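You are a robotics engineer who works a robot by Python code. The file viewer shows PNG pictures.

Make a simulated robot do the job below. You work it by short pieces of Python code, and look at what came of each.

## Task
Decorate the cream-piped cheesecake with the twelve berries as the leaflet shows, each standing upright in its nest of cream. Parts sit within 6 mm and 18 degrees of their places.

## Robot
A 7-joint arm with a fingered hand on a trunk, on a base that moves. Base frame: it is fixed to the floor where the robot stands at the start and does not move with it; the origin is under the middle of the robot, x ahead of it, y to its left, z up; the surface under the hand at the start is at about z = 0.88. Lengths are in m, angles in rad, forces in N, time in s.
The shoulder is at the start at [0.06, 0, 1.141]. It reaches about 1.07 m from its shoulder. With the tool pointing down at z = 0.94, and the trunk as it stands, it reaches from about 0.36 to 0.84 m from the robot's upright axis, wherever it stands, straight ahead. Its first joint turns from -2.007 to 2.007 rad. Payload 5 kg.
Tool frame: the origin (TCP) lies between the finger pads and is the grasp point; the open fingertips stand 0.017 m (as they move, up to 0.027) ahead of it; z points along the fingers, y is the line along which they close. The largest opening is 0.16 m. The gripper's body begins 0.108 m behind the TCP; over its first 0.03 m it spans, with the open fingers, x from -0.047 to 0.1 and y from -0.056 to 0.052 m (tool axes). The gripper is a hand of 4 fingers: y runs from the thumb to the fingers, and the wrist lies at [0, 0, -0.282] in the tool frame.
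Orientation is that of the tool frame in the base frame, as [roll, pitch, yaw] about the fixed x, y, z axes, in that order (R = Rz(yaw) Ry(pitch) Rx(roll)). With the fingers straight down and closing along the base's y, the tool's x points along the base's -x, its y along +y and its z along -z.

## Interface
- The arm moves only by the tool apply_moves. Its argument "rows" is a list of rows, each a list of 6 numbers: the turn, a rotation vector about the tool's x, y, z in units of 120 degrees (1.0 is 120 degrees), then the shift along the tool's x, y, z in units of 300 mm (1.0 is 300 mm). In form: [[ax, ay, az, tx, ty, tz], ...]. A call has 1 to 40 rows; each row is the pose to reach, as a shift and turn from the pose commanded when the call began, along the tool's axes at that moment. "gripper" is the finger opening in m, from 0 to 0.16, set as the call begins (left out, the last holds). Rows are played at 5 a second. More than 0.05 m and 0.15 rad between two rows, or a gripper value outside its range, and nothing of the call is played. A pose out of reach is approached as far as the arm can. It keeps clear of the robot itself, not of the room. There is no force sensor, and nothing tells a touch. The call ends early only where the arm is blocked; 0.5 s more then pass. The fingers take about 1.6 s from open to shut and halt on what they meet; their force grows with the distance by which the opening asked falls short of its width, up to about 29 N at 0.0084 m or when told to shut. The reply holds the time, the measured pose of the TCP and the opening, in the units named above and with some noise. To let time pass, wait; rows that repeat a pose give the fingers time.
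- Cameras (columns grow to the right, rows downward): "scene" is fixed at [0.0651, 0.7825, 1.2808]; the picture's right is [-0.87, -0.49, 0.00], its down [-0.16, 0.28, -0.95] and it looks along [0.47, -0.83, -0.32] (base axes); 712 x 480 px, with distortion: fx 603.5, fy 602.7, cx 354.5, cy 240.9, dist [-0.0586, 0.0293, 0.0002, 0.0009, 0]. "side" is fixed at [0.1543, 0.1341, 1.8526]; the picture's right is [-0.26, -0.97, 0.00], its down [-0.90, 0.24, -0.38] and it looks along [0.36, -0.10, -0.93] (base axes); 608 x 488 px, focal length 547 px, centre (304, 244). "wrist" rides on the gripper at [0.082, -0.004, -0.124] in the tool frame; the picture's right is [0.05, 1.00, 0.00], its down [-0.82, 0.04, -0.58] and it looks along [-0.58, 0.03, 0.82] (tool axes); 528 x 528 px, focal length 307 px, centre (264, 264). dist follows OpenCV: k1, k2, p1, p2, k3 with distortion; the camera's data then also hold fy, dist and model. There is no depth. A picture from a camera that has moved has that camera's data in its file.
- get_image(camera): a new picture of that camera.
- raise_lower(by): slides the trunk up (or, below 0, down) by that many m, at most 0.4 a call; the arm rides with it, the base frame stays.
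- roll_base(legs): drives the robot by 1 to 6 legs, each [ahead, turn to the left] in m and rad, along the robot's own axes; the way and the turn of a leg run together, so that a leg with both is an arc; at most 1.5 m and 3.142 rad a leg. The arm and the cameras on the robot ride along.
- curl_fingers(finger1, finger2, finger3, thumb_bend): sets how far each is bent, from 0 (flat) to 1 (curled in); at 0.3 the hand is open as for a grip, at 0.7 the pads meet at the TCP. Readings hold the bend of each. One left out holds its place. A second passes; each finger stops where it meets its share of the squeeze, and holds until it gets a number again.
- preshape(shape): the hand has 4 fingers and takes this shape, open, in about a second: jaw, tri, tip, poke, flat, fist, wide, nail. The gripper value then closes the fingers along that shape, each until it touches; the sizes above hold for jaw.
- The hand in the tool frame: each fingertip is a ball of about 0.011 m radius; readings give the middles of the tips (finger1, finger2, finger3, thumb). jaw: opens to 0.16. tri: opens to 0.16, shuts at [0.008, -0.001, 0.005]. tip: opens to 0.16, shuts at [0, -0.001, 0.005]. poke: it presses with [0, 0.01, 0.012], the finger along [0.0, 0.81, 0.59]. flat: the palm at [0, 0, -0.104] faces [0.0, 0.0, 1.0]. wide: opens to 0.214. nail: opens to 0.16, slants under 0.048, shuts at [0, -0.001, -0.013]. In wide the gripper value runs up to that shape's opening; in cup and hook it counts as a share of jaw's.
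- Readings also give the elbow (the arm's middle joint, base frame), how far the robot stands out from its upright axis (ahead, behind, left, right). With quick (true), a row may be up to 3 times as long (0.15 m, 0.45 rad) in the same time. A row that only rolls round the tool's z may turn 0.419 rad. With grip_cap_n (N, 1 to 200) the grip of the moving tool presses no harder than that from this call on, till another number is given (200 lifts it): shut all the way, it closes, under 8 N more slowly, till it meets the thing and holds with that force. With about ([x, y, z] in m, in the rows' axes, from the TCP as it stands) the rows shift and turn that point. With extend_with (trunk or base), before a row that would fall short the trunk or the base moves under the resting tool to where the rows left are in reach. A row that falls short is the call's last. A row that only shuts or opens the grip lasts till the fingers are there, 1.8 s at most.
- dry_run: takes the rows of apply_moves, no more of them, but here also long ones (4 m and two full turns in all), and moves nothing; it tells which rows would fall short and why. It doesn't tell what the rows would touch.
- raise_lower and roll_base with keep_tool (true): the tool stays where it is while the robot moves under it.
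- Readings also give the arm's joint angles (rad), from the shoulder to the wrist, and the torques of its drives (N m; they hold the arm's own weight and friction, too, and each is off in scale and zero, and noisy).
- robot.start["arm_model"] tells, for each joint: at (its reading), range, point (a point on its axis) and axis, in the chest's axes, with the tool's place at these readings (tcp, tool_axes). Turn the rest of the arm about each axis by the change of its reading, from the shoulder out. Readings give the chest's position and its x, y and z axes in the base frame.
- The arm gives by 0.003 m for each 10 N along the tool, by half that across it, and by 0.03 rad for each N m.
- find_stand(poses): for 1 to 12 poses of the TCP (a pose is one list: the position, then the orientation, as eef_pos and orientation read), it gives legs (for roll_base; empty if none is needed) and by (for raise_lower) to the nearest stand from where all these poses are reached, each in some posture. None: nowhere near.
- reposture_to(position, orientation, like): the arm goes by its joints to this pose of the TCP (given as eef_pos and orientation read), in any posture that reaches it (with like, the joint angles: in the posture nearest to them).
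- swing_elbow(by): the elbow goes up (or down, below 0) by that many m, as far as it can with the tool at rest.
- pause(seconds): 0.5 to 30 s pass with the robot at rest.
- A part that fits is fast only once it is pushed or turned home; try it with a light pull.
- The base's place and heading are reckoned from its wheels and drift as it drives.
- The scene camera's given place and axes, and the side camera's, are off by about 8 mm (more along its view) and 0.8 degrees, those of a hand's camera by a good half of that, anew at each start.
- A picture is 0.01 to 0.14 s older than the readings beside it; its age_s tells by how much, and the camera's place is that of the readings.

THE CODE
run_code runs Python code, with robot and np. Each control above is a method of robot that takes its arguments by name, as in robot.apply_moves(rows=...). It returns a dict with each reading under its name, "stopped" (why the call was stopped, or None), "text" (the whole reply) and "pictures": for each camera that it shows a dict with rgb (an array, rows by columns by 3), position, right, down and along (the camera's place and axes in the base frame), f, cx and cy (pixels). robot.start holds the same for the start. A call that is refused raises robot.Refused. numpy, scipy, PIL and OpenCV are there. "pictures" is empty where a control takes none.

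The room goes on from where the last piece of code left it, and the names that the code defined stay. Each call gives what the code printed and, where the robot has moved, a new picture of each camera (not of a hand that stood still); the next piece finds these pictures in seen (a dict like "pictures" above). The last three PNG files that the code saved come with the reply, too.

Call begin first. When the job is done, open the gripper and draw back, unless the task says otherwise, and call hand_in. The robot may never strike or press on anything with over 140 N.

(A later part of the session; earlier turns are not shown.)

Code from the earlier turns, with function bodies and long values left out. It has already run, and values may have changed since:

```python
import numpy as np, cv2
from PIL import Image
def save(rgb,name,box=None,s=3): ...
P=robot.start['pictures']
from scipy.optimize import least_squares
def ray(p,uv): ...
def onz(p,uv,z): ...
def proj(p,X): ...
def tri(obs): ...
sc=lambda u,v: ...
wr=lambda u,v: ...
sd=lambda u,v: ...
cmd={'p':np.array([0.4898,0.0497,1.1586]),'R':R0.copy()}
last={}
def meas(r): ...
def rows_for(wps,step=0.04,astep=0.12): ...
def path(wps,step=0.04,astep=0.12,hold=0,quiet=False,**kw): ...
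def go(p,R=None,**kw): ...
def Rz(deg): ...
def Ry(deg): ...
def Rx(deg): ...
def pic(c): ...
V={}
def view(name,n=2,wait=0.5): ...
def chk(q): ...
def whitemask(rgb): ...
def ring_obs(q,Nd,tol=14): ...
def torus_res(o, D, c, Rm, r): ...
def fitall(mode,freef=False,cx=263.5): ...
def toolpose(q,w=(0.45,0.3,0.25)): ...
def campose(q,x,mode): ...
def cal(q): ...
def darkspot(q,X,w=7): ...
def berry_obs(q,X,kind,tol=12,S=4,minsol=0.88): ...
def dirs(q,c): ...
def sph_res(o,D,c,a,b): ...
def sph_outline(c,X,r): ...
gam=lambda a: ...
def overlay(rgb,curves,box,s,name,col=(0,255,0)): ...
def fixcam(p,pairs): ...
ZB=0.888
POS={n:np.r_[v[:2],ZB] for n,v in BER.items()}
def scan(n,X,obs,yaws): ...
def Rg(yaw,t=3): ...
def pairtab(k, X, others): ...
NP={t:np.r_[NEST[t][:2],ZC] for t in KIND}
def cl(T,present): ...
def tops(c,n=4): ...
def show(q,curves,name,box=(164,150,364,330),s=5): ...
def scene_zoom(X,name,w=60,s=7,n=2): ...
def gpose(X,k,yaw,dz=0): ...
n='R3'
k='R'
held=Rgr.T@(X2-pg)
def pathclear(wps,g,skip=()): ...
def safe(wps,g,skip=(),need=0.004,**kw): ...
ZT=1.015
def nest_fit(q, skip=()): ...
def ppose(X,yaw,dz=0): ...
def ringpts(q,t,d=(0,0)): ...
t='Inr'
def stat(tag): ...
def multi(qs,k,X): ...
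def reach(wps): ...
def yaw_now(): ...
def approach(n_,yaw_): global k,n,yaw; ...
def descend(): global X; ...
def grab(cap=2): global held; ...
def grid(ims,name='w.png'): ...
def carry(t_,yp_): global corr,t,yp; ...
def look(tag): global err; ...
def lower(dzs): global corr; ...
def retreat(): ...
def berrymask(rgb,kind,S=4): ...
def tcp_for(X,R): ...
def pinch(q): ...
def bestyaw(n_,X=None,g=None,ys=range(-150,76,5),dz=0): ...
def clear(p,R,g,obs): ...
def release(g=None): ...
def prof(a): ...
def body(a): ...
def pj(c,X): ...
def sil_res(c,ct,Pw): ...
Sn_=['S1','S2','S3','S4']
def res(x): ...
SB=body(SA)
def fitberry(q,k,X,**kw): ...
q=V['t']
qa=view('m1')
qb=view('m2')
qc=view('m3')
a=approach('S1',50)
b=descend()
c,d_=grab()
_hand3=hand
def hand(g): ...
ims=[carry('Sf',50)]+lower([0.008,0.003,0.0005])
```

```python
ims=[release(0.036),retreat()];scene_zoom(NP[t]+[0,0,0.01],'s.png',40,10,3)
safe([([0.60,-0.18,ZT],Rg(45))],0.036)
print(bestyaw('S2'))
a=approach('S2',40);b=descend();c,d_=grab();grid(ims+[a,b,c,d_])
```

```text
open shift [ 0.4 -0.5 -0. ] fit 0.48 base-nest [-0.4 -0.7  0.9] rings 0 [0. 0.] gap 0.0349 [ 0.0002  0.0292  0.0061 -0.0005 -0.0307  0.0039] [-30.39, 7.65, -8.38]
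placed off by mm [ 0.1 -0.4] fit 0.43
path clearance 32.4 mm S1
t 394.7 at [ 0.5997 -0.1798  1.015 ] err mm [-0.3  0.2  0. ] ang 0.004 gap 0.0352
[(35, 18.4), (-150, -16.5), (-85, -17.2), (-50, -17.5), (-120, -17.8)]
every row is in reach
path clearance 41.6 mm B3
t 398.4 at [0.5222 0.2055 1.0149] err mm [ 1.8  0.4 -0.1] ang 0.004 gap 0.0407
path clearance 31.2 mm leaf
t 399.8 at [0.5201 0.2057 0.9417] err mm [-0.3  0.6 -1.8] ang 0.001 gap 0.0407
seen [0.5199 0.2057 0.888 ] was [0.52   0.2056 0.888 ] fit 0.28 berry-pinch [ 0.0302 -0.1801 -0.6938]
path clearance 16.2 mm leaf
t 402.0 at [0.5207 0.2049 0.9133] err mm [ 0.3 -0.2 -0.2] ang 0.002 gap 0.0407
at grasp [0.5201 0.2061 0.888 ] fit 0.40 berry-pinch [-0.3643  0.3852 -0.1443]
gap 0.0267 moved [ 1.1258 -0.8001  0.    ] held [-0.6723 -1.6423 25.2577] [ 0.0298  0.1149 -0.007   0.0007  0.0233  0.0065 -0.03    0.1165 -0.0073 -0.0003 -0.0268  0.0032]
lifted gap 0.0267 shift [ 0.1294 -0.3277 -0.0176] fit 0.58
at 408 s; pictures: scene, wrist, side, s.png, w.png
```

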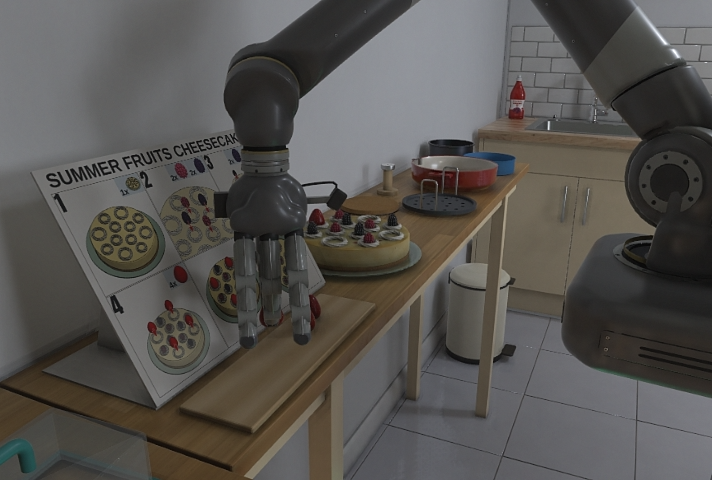

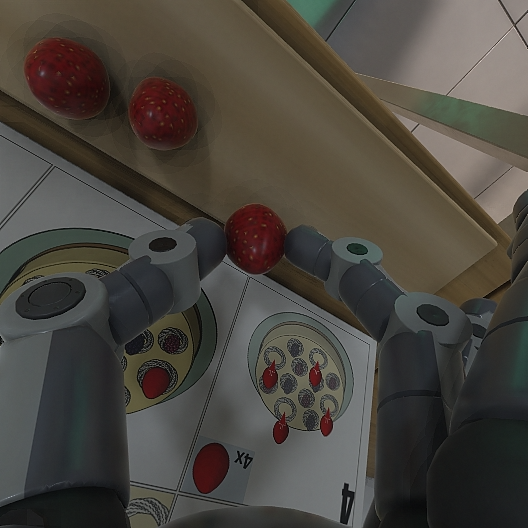

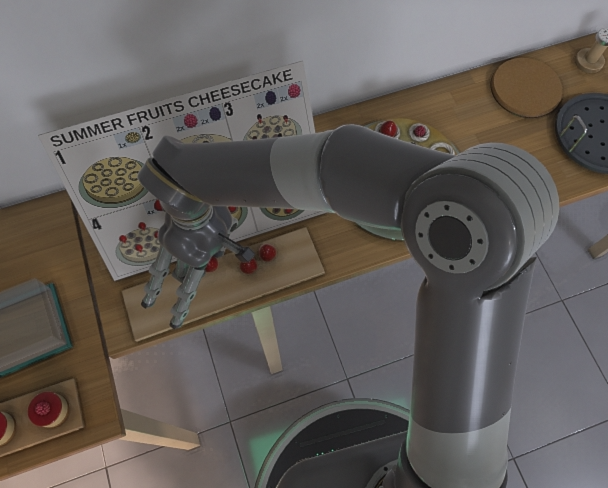

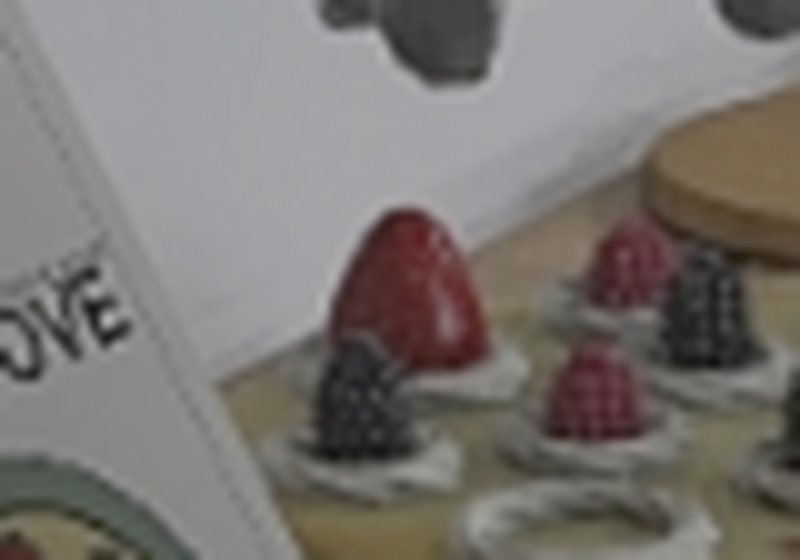

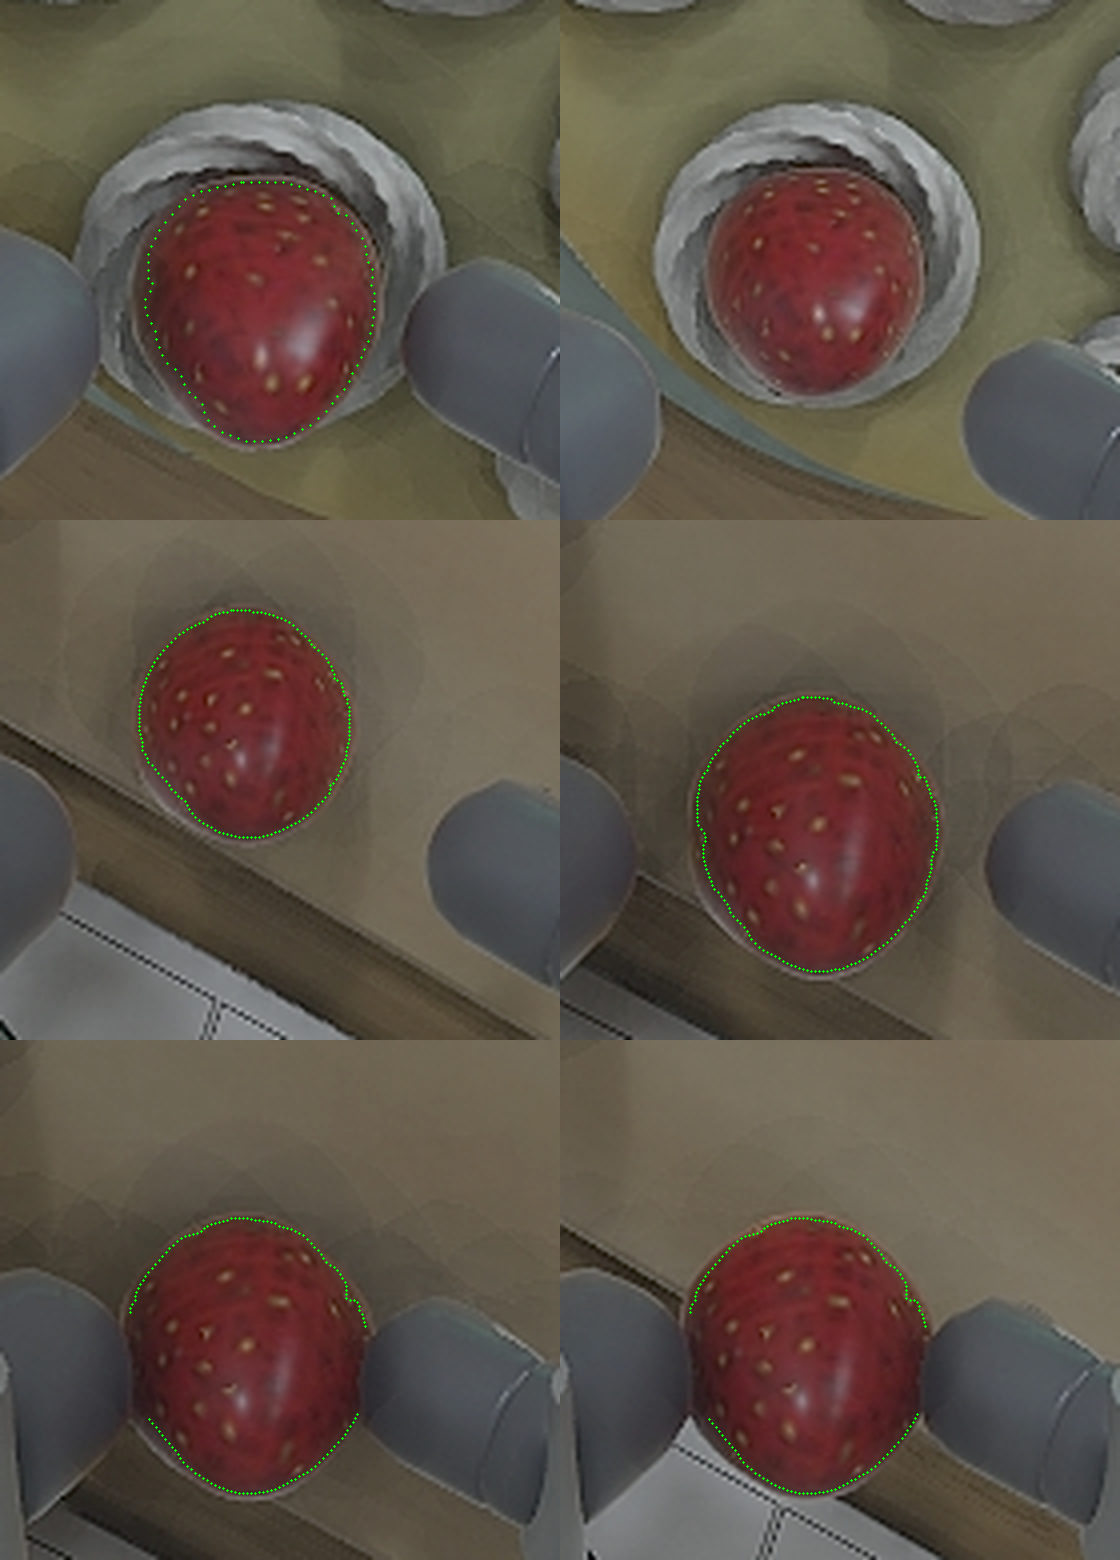

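```python
G=np.array([0,-0.0003,0.005])
print(bestyaw(n,NP['Sr'],0.036))
ims=[carry('Sr',50)]+lower([0.008,0.003,0.0003])
assert np.linalg.norm(err[:2])<0.0015
ims+=[release(0.036),retreat()];grid(ims);scene_zoom(NP[t]+[0,0,0.01],'s.png',40,10,3)
print(bestyaw('S3',ys=range(-150,101,5)))
```

```text
[(50, 11.2), (-80, 10.2), (-130, 9.2), (15, 8.9), (-40, 6.8)]
every row is in reach
path clearance 36.5 mm S3
t 412.9 at [ 0.627  -0.2723  1.0143] err mm [-1.4 -0.3 -0.7] ang 0.006 gap 0.0263
path clearance 23.2 mm B2
t 414.1 at [ 0.628  -0.2717  0.9788] err mm [-0.4  0.3  2.5] ang 0.004 gap 0.0263
hover shift [ 0.  -0.1 -0. ] fit 0.72 base-nest [ 0.2 -0.9 20.4] rings 0 [0. 0.] gap 0.0263 [ 0.0007  0.0233  0.0065 -0.0003 -0.0268  0.0032] [-27.56, 7.99, -8.26]
path clearance 14.7 mm B2
dz 0.0080 shift [-0.1  0.1  0. ] fit 0.62 base-nest [-0.3 -0.2  8.3] rings 0 [0. 0.] gap 0.0263 [ 0.0007  0.0233  0.0065 -0.0003 -0.0268  0.0032] [-27.67, 7.94, -8.35]
path clearance 12.1 mm B2
dz 0.0030 shift [-0.1  0.1  0. ] fit 0.55 base-nest [-0.4  0.2  3.4] rings 0 [0. 0.] gap 0.0263 [ 0.0007  0.0233  0.0065 -0.0003 -0.0268  0.0032] [-27.82, 8.02, -7.99]
path clearance 10.9 mm R3
dz 0.0003 shift [-0.1  0.1  0. ] fit 0.68 base-nest [ 0.  -0.3  0.7] rings 0 [0. 0.] gap 0.0263 [ 0.0007  0.0233  0.0065 -0.0003 -0.0268  0.0032] [-27.84, 8.12, -8.04]
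open shift [1.7 0.  0. ] fit 0.47 base-nest [-0.5 -1.   0.7] rings 0 [0. 0.] gap 0.0343 [-0.0004  0.0281  0.0068  0.0002 -0.0312  0.0042] [-27.79, 8.39, -8.02]
placed off by mm [-0.4 -1.7] fit 0.49
[(80, 8.6), (100, 7.0), (-15, -2.5), (-150, -12.8), (-45, -17.2)]
at 427 s; pictures: scene, wrist, side, w.png, s.png
```

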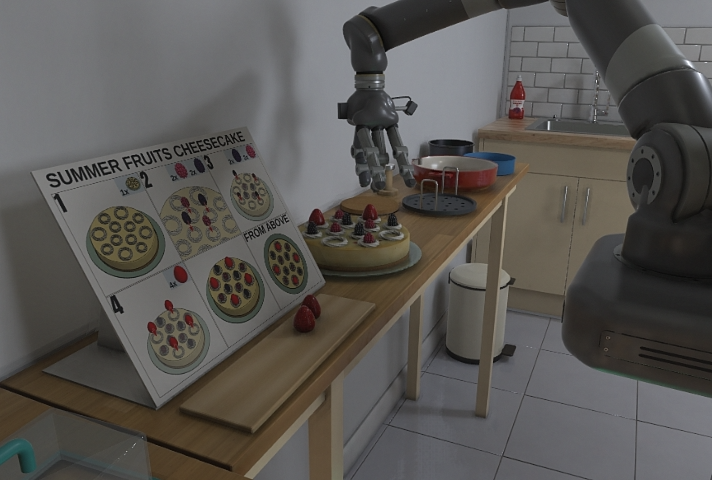

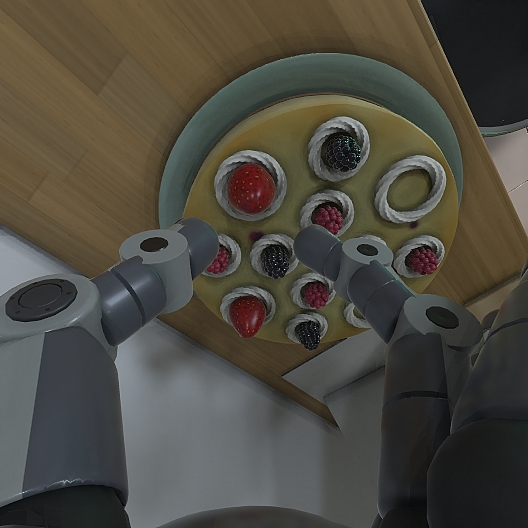

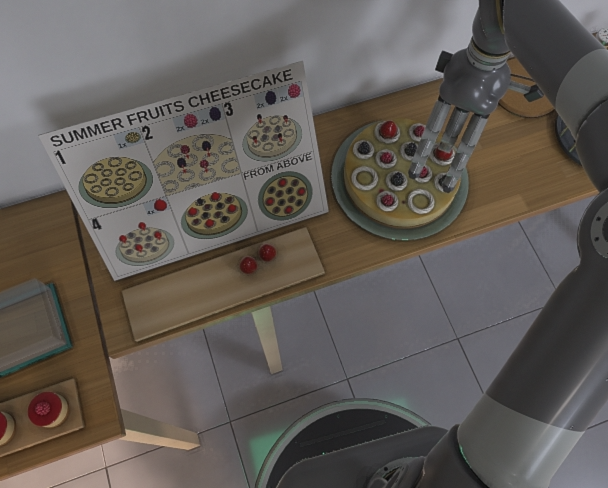

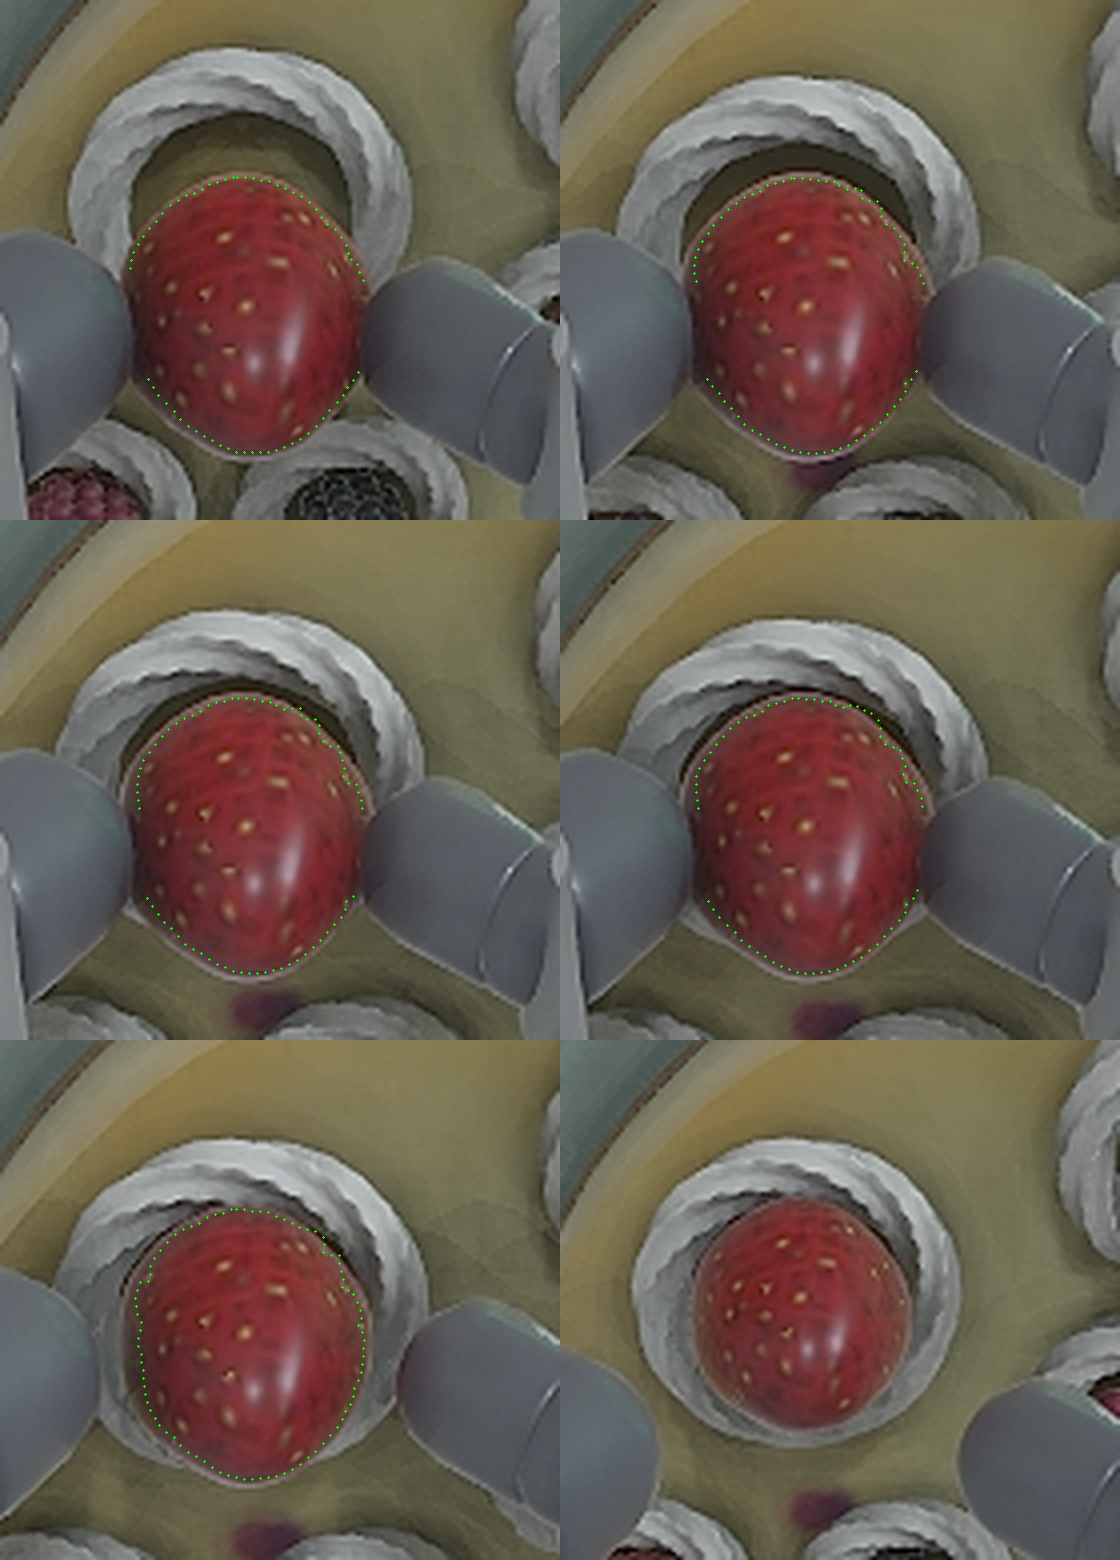

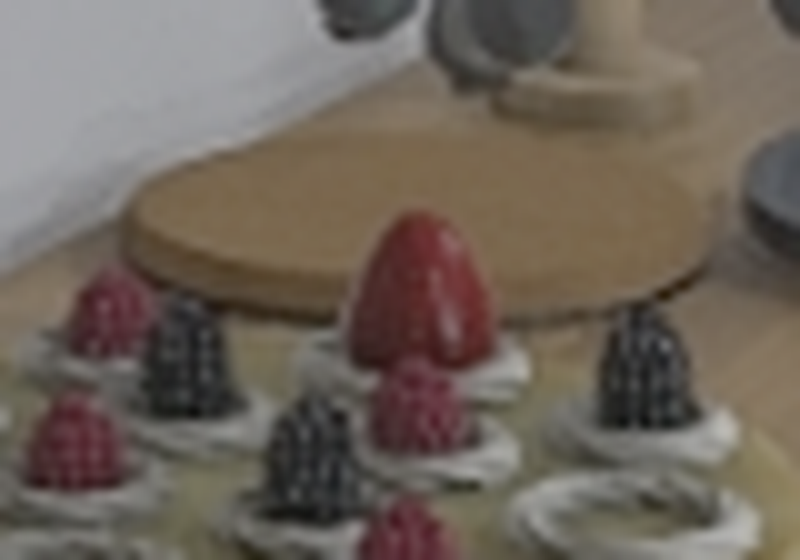

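```python
pe,Re=gpose(POS['S3'],'S',80,0)
rr=reach([([0.52,-0.14,ZT],Rg(0)),([*pe[:2],ZT],Re),(pe,Re)]);assert 'every row' in rr,rr
a=approach('S3',80);b=descend();c,d_=grab();grid([a,b,c,d_])
for tt in('Sl','Sn'):print(tt,bestyaw(n,NP[tt],0.036,ys=range(-190,91,5)))
```

```text
every row is in reach
path clearance 28.2 mm S2
t 431.0 at [0.5116 0.1386 1.0149] err mm [-1.5 -0.1 -0.1] ang 0.005 gap 0.0408
path clearance 22.7 mm S4
t 432.3 at [0.5121 0.1372 0.9436] err mm [-1.  -1.5  0.1] ang 0.003 gap 0.0408
seen [0.5131 0.138  0.888 ] was [0.5131 0.1387 0.888 ] fit 0.59 berry-pinch [-0.2457 -0.2696 -0.1103]
path clearance 8.7 mm leaf
t 434.5 at [0.5145 0.1394 0.9123] err mm [ 1.4  1.  -1.2] ang 0.004 gap 0.0408
at grasp [0.5133 0.139  0.888 ] fit 0.76 berry-pinch [-0.1319  0.9297 -0.436 ]
at grasp [0.512 0.139 0.888] fit 0.70 berry-pinch [-0.5779  0.2744  0.4555]
gap 0.0265 moved [0.1887 0.0949 0.    ] held [-0.8105 -1.0882 25.6263] [ 0.0305  0.1192 -0.0103  0.0002  0.0221  0.0063 -0.0302  0.1151 -0.0068 -0.0006 -0.0277  0.0037]
lifted gap 0.0265 shift [ 0.4642 -0.4796 -0.0248] fit 0.52
Sl [(50, 9.2), (-80, 9.1), (-165, 8.9), (20, 6.0), (90, 5.7)]
Sn [(-130, 10.8), (-30, 10.4), (0, 9.8), (-180, 9.3), (90, 9.3)]
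at 442 s; pictures: scene, wrist, side, w.png
```

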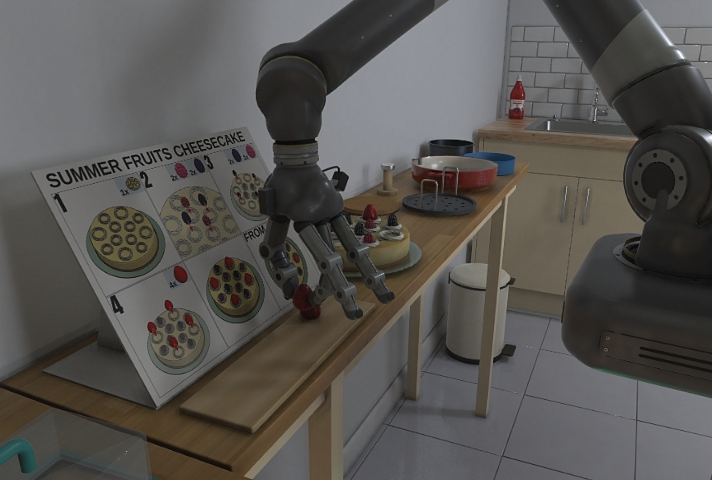

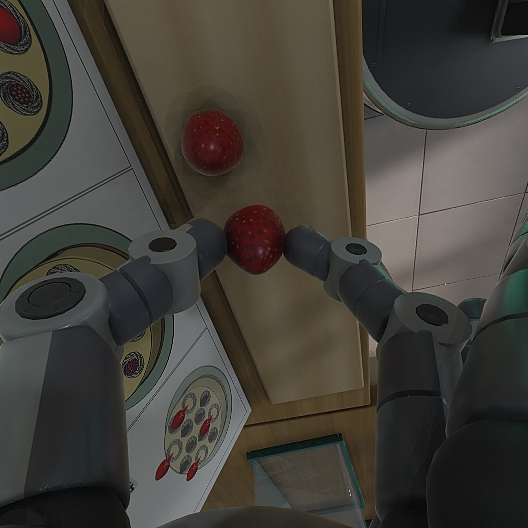

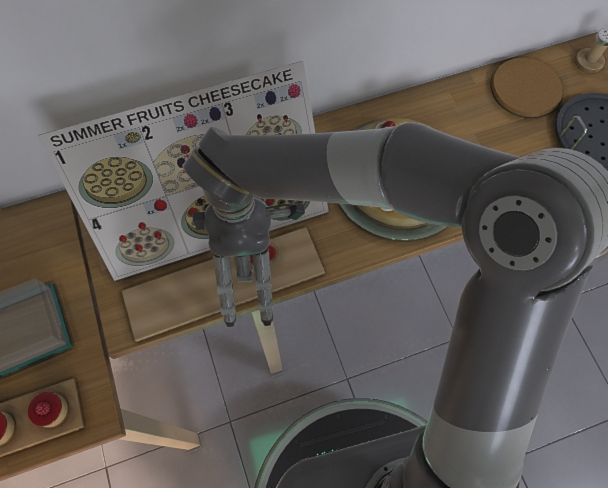

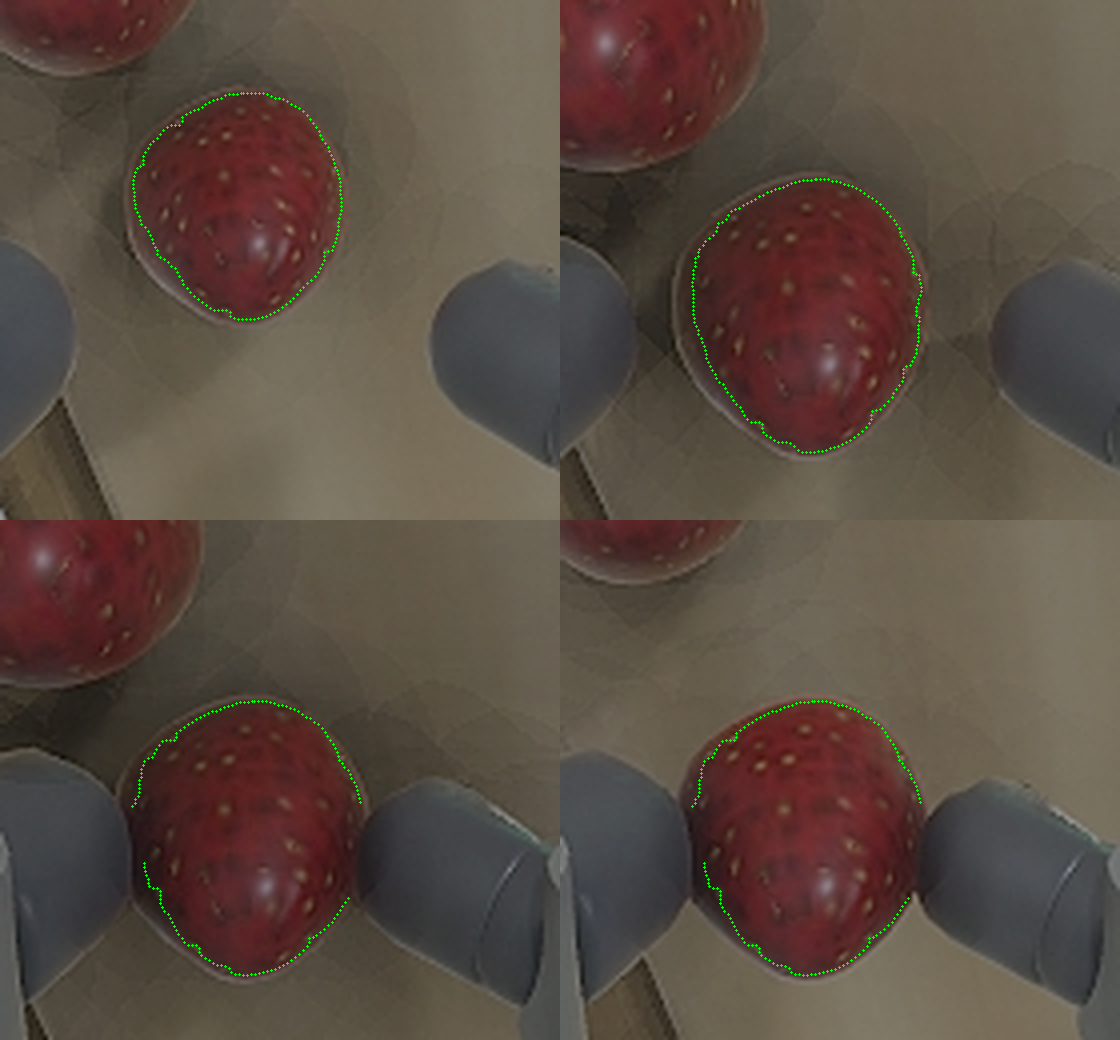

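```python
held=held+np.array([0.0004,-0.0007,0])
ims=[carry('Sl',50)]+lower([0.008,0.003,0.0003])
assert np.linalg.norm(err[:2])<0.0015
ims+=[release(0.036),retreat()];grid(ims);scene_zoom(NP[t]+[0,0,0.01],'s.png',40,10,3)
print(bestyaw('S4',ys=range(-150,101,5)),bestyaw('S4',NP['Sn'],0.036))
```

```text
every row is in reach
path clearance 24.3 mm S4
t 446.8 at [ 0.6148 -0.1122  1.0152] err mm [-0.6  0.   0.2] ang 0.005 gap 0.0265
path clearance 21.1 mm B1
t 447.9 at [ 0.6162 -0.1126  0.9768] err mm [ 0.8 -0.4  0.1] ang 0.005 gap 0.0265
hover shift [-0.4 -0.  -0. ] fit 0.44 base-nest [-0.1  0.4 20.3] rings 0 [0. 0.] gap 0.0265 [ 0.0002  0.0221  0.0063 -0.0006 -0.0277  0.0037] [-22.95, 8.27, -8.35]
path clearance 12.7 mm R2
dz 0.0080 shift [-0.5 -0.  -0. ] fit 0.53 base-nest [ 0.4 -0.8  8.5] rings 0 [0. 0.] gap 0.0265 [ 0.0002  0.0221  0.0063 -0.0006 -0.0277  0.0037] [-23.2, 8.13, -7.92]
path clearance 10.8 mm R2
dz 0.0030 shift [-0.4 -0.1 -0. ] fit 0.57 base-nest [ 0.3 -0.3  3.6] rings 0 [0. 0.] gap 0.0265 [ 0.0002  0.0221  0.0063 -0.0006 -0.0277  0.0037] [-23.44, 8.15, -7.73]
path clearance 9.6 mm R2
dz 0.0003 shift [-0.5 -0.1 -0. ] fit 0.60 base-nest [ 0.6 -0.2  0.7] rings 0 [0. 0.] gap 0.0265 [ 0.0002  0.0221  0.0063 -0.0006 -0.0277  0.0037] [-23.8, 8.22, -7.9]
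open shift [1.1 1.2 0.1] fit 0.57 base-nest [-0.4 -0.3  0.8] rings 0 [0. 0.] gap 0.0353 [-0.0006  0.0277  0.0066 -0.0004 -0.0315  0.0039] [-23.43, 8.22, -7.57]
placed off by mm [-1.2 -0.4] fit 0.71
[(15, 28.7), (100, -3.2), (-150, -16.6), (-85, -17.3), (-50, -17.6)] [(-130, 10.8), (0, 9.8), (50, 9.0), (-95, 8.1), (-40, 7.2)]
at 460 s; pictures: scene, wrist, side, w.png, s.png
```

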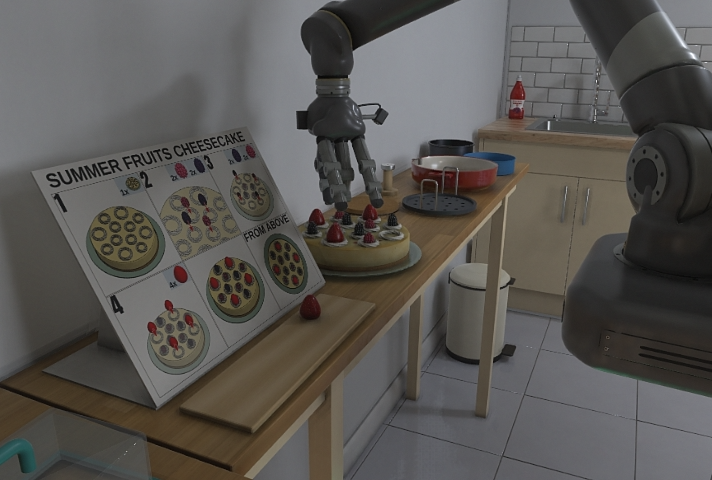

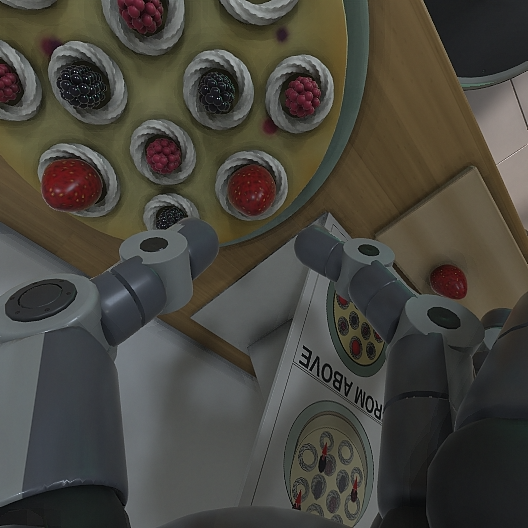

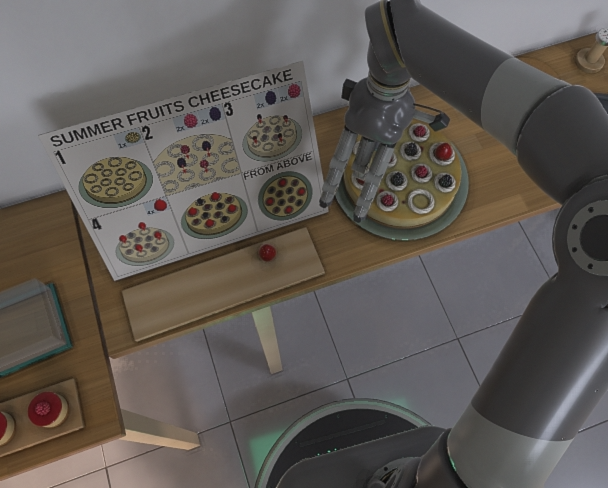

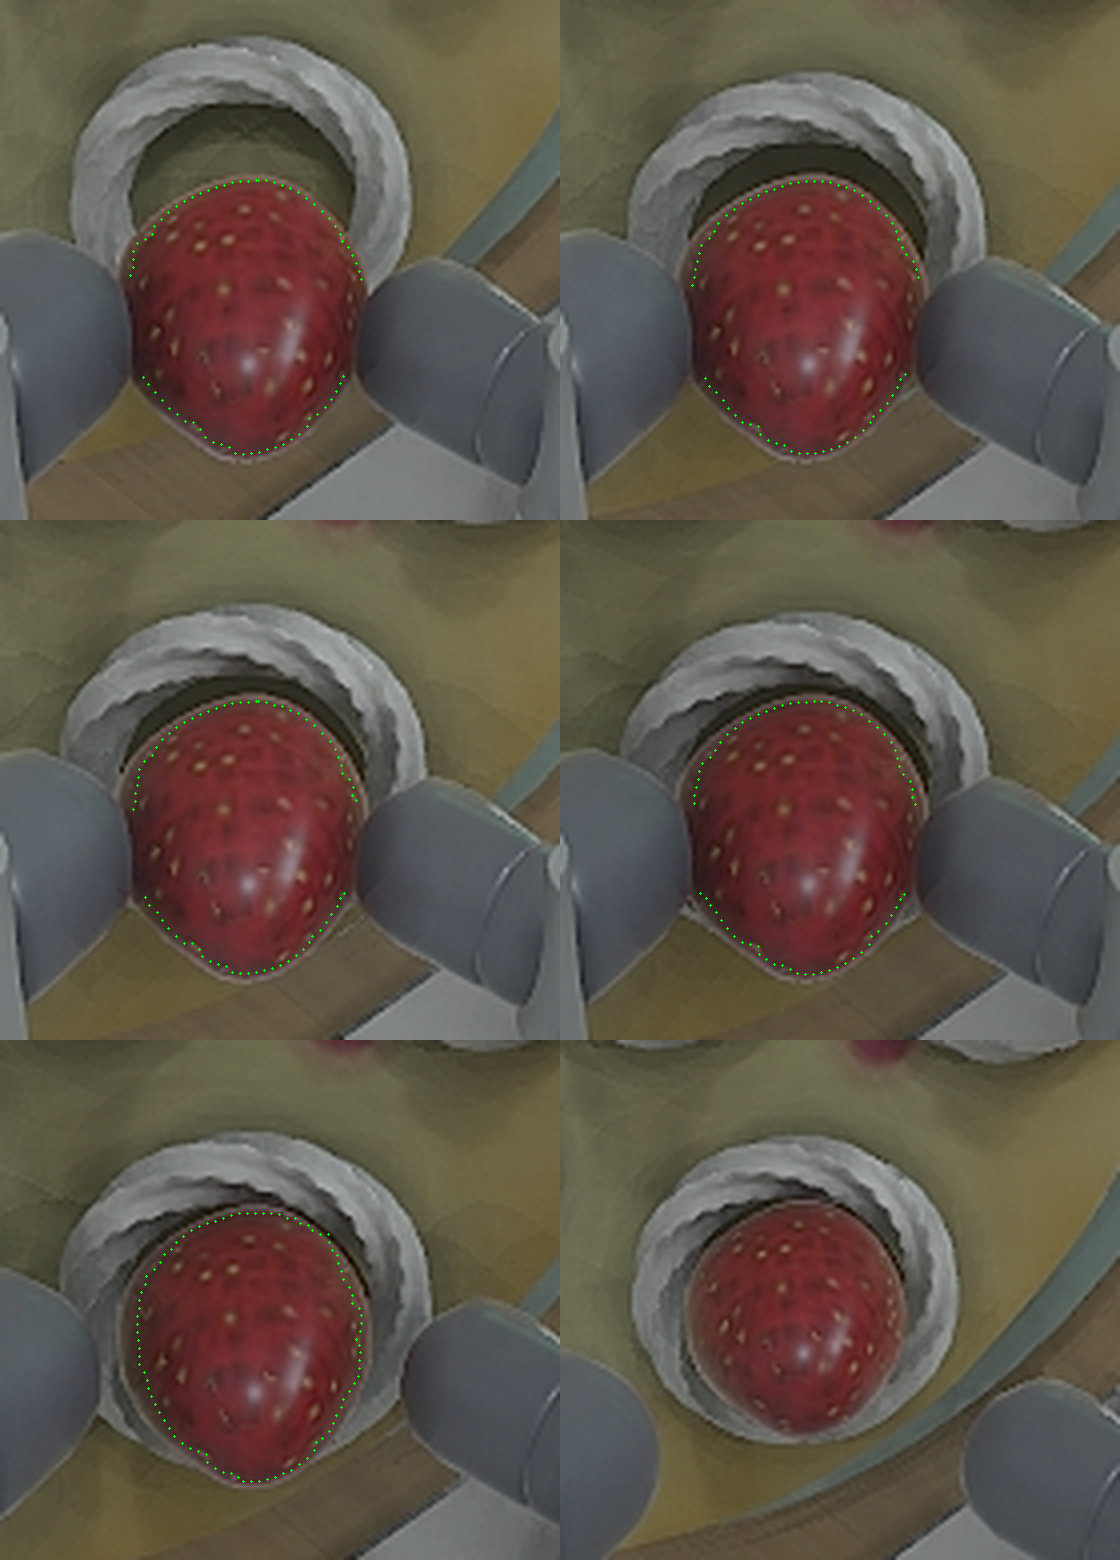

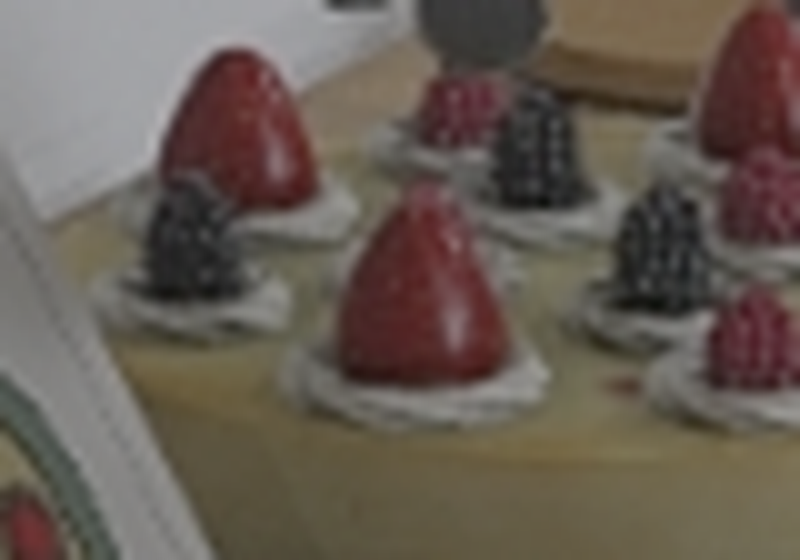

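```python
safe([([0.55,-0.14,ZT],Rg(40))],0.036)
a=approach('S4',15);b=descend();c,d_=grab();grid([a,b,c,d_])
```

```text
path clearance 35.6 mm S3
t 461.1 at [ 0.5494 -0.1387  1.0149] err mm [-0.6  1.3 -0.1] ang 0.008 gap 0.0353
every row is in reach
path clearance 39.7 mm B3
t 464.0 at [0.5272 0.0991 1.0168] err mm [-0.9 -0.1  1.8] ang 0.007 gap 0.0411
path clearance 43.7 mm leaf
t 465.3 at [0.5277 0.0994 0.9442] err mm [-0.4  0.2  0.7] ang 0.002 gap 0.0411
seen [0.5284 0.0991 0.888 ] was [0.5281 0.0992 0.888 ] fit 0.62 berry-pinch [-0.6018 -0.2146  0.7918]
path clearance 28.5 mm leaf
t 467.4 at [0.5281 0.0986 0.9118] err mm [-0.2 -0.6 -1.7] ang 0.001 gap 0.0411
at grasp [0.5286 0.0991 0.888 ] fit 0.51 berry-pinch [-0.4952  0.232  -0.7424]
gap 0.0276 moved [ 0.6255 -1.3393  0.    ] held [-0.7713 -2.5793 24.6092] [ 0.0298  0.1187 -0.0087 -0.0001  0.0235  0.0061 -0.0305  0.1166 -0.0078  0.     -0.0272  0.0041]
lifted gap 0.0277 shift [0.3233 0.4874 0.0252] fit 0.59
at 473 s; pictures: scene, wrist, side, w.png
```

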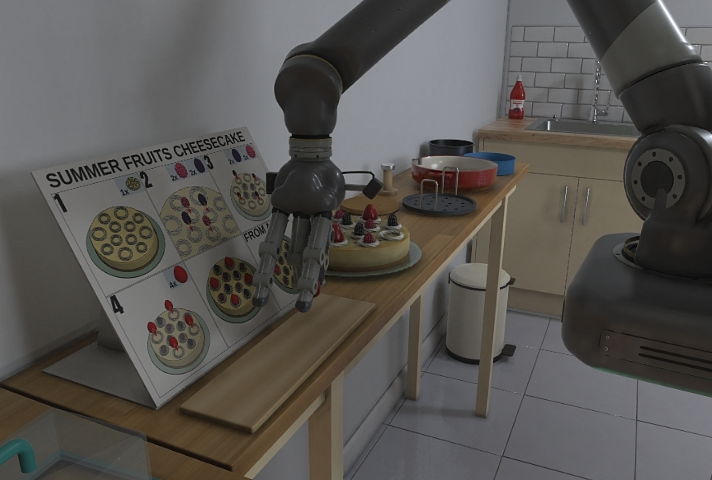

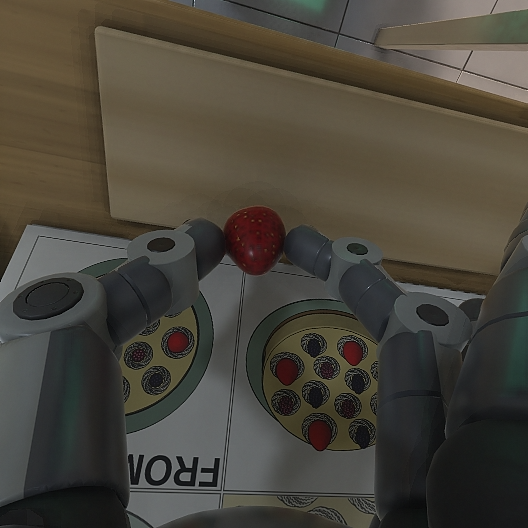

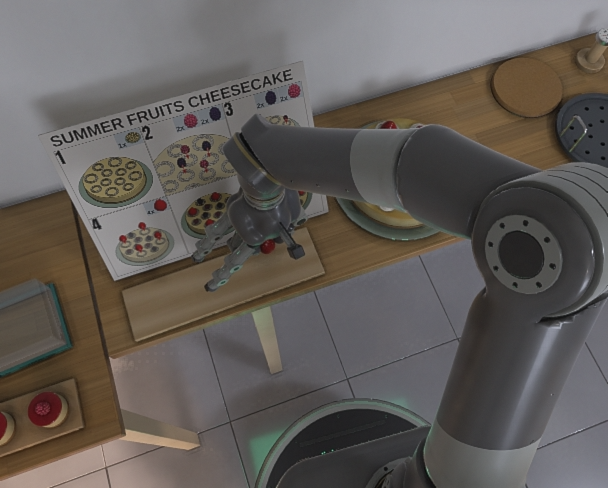

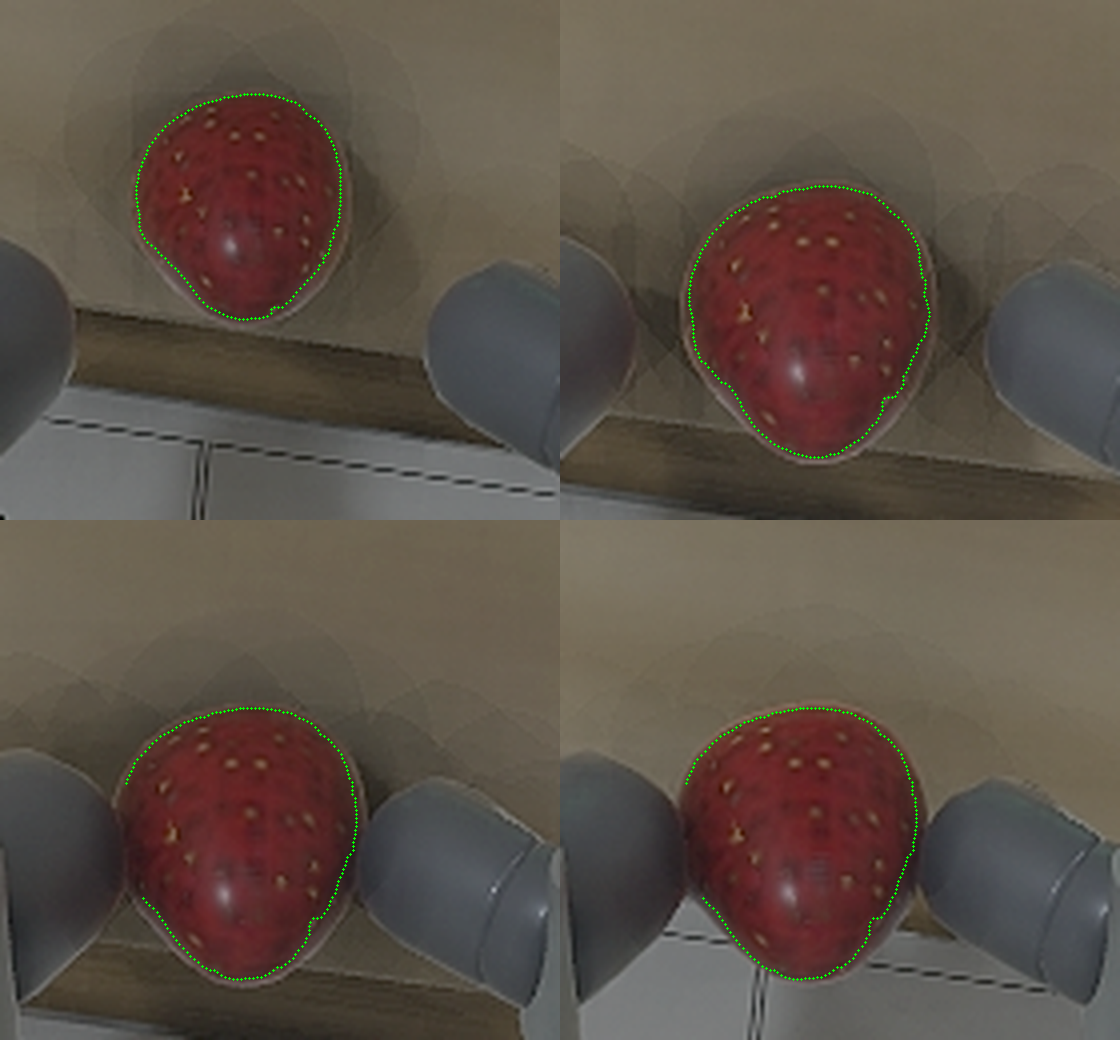

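```python
held=held+np.array([0.0003,0.0005,0])
ims=[carry('Sn',0)]+lower([0.008,0.003,0.0007])
assert np.linalg.norm(err[:2])<0.0015
ims+=[release(0.036),retreat()];grid(ims);scene_zoom(NP[t]+[0,0,0.01],'s.png',40,10,3)
```

```text
every row is in reach
path clearance 47.0 mm leaf
t 476.9 at [ 0.5425 -0.1976  1.015 ] err mm [0.2 0.2 0. ] ang 0.006 gap 0.0277
path clearance 20.8 mm B2
t 478.2 at [ 0.5423 -0.1982  0.9744] err mm [-0.  -0.4 -1.3] ang 0.006 gap 0.0277
hover shift [0.1 0.1 0. ] fit 0.52 base-nest [-0.2 -0.5 19.3] rings 0 [0. 0.] gap 0.0277 [-0.0001  0.0231  0.0075  0.     -0.0272  0.0041] [-19.79, 6.3, -8.23]
path clearance 13.5 mm B2
dz 0.0080 shift [ 0.1 -0.  -0. ] fit 0.61 base-nest [-0.5  0.6  7.7] rings 0 [0. 0.] gap 0.0277 [-0.0001  0.0231  0.0075  0.     -0.0272  0.0041] [-20.05, 6.28, -8.14]
path clearance 10.8 mm B2
dz 0.0030 shift [ 0.2 -0.2 -0. ] fit 0.64 base-nest [ 0.7 -0.9  2.8] rings 0 [0. 0.] gap 0.0277 [-0.0001  0.0231  0.0075  0.     -0.0272  0.0041] [-20.62, 6.56, -8.02]
path clearance 9.9 mm R4
dz 0.0007 shift [ 0.1 -0.1 -0. ] fit 0.57 base-nest [-0.1 -0.1  0.4] rings 0 [0. 0.] gap 0.0277 [-0.0001  0.0231  0.0075  0.     -0.0272  0.0041] [-20.54, 6.39, -8.13]
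open shift [0.7 0.1 0. ] fit 0.60 base-nest [-0.4 -0.   0.5] rings 0 [0. 0.] gap 0.0356 [ 0.0002  0.0287  0.0073 -0.0002 -0.0307  0.0041] [-20.12, 6.33, -7.67]
placed off by mm [-0.2  0.5] fit 0.69
at 490 s; pictures: scene, wrist, side, w.png, s.png
```

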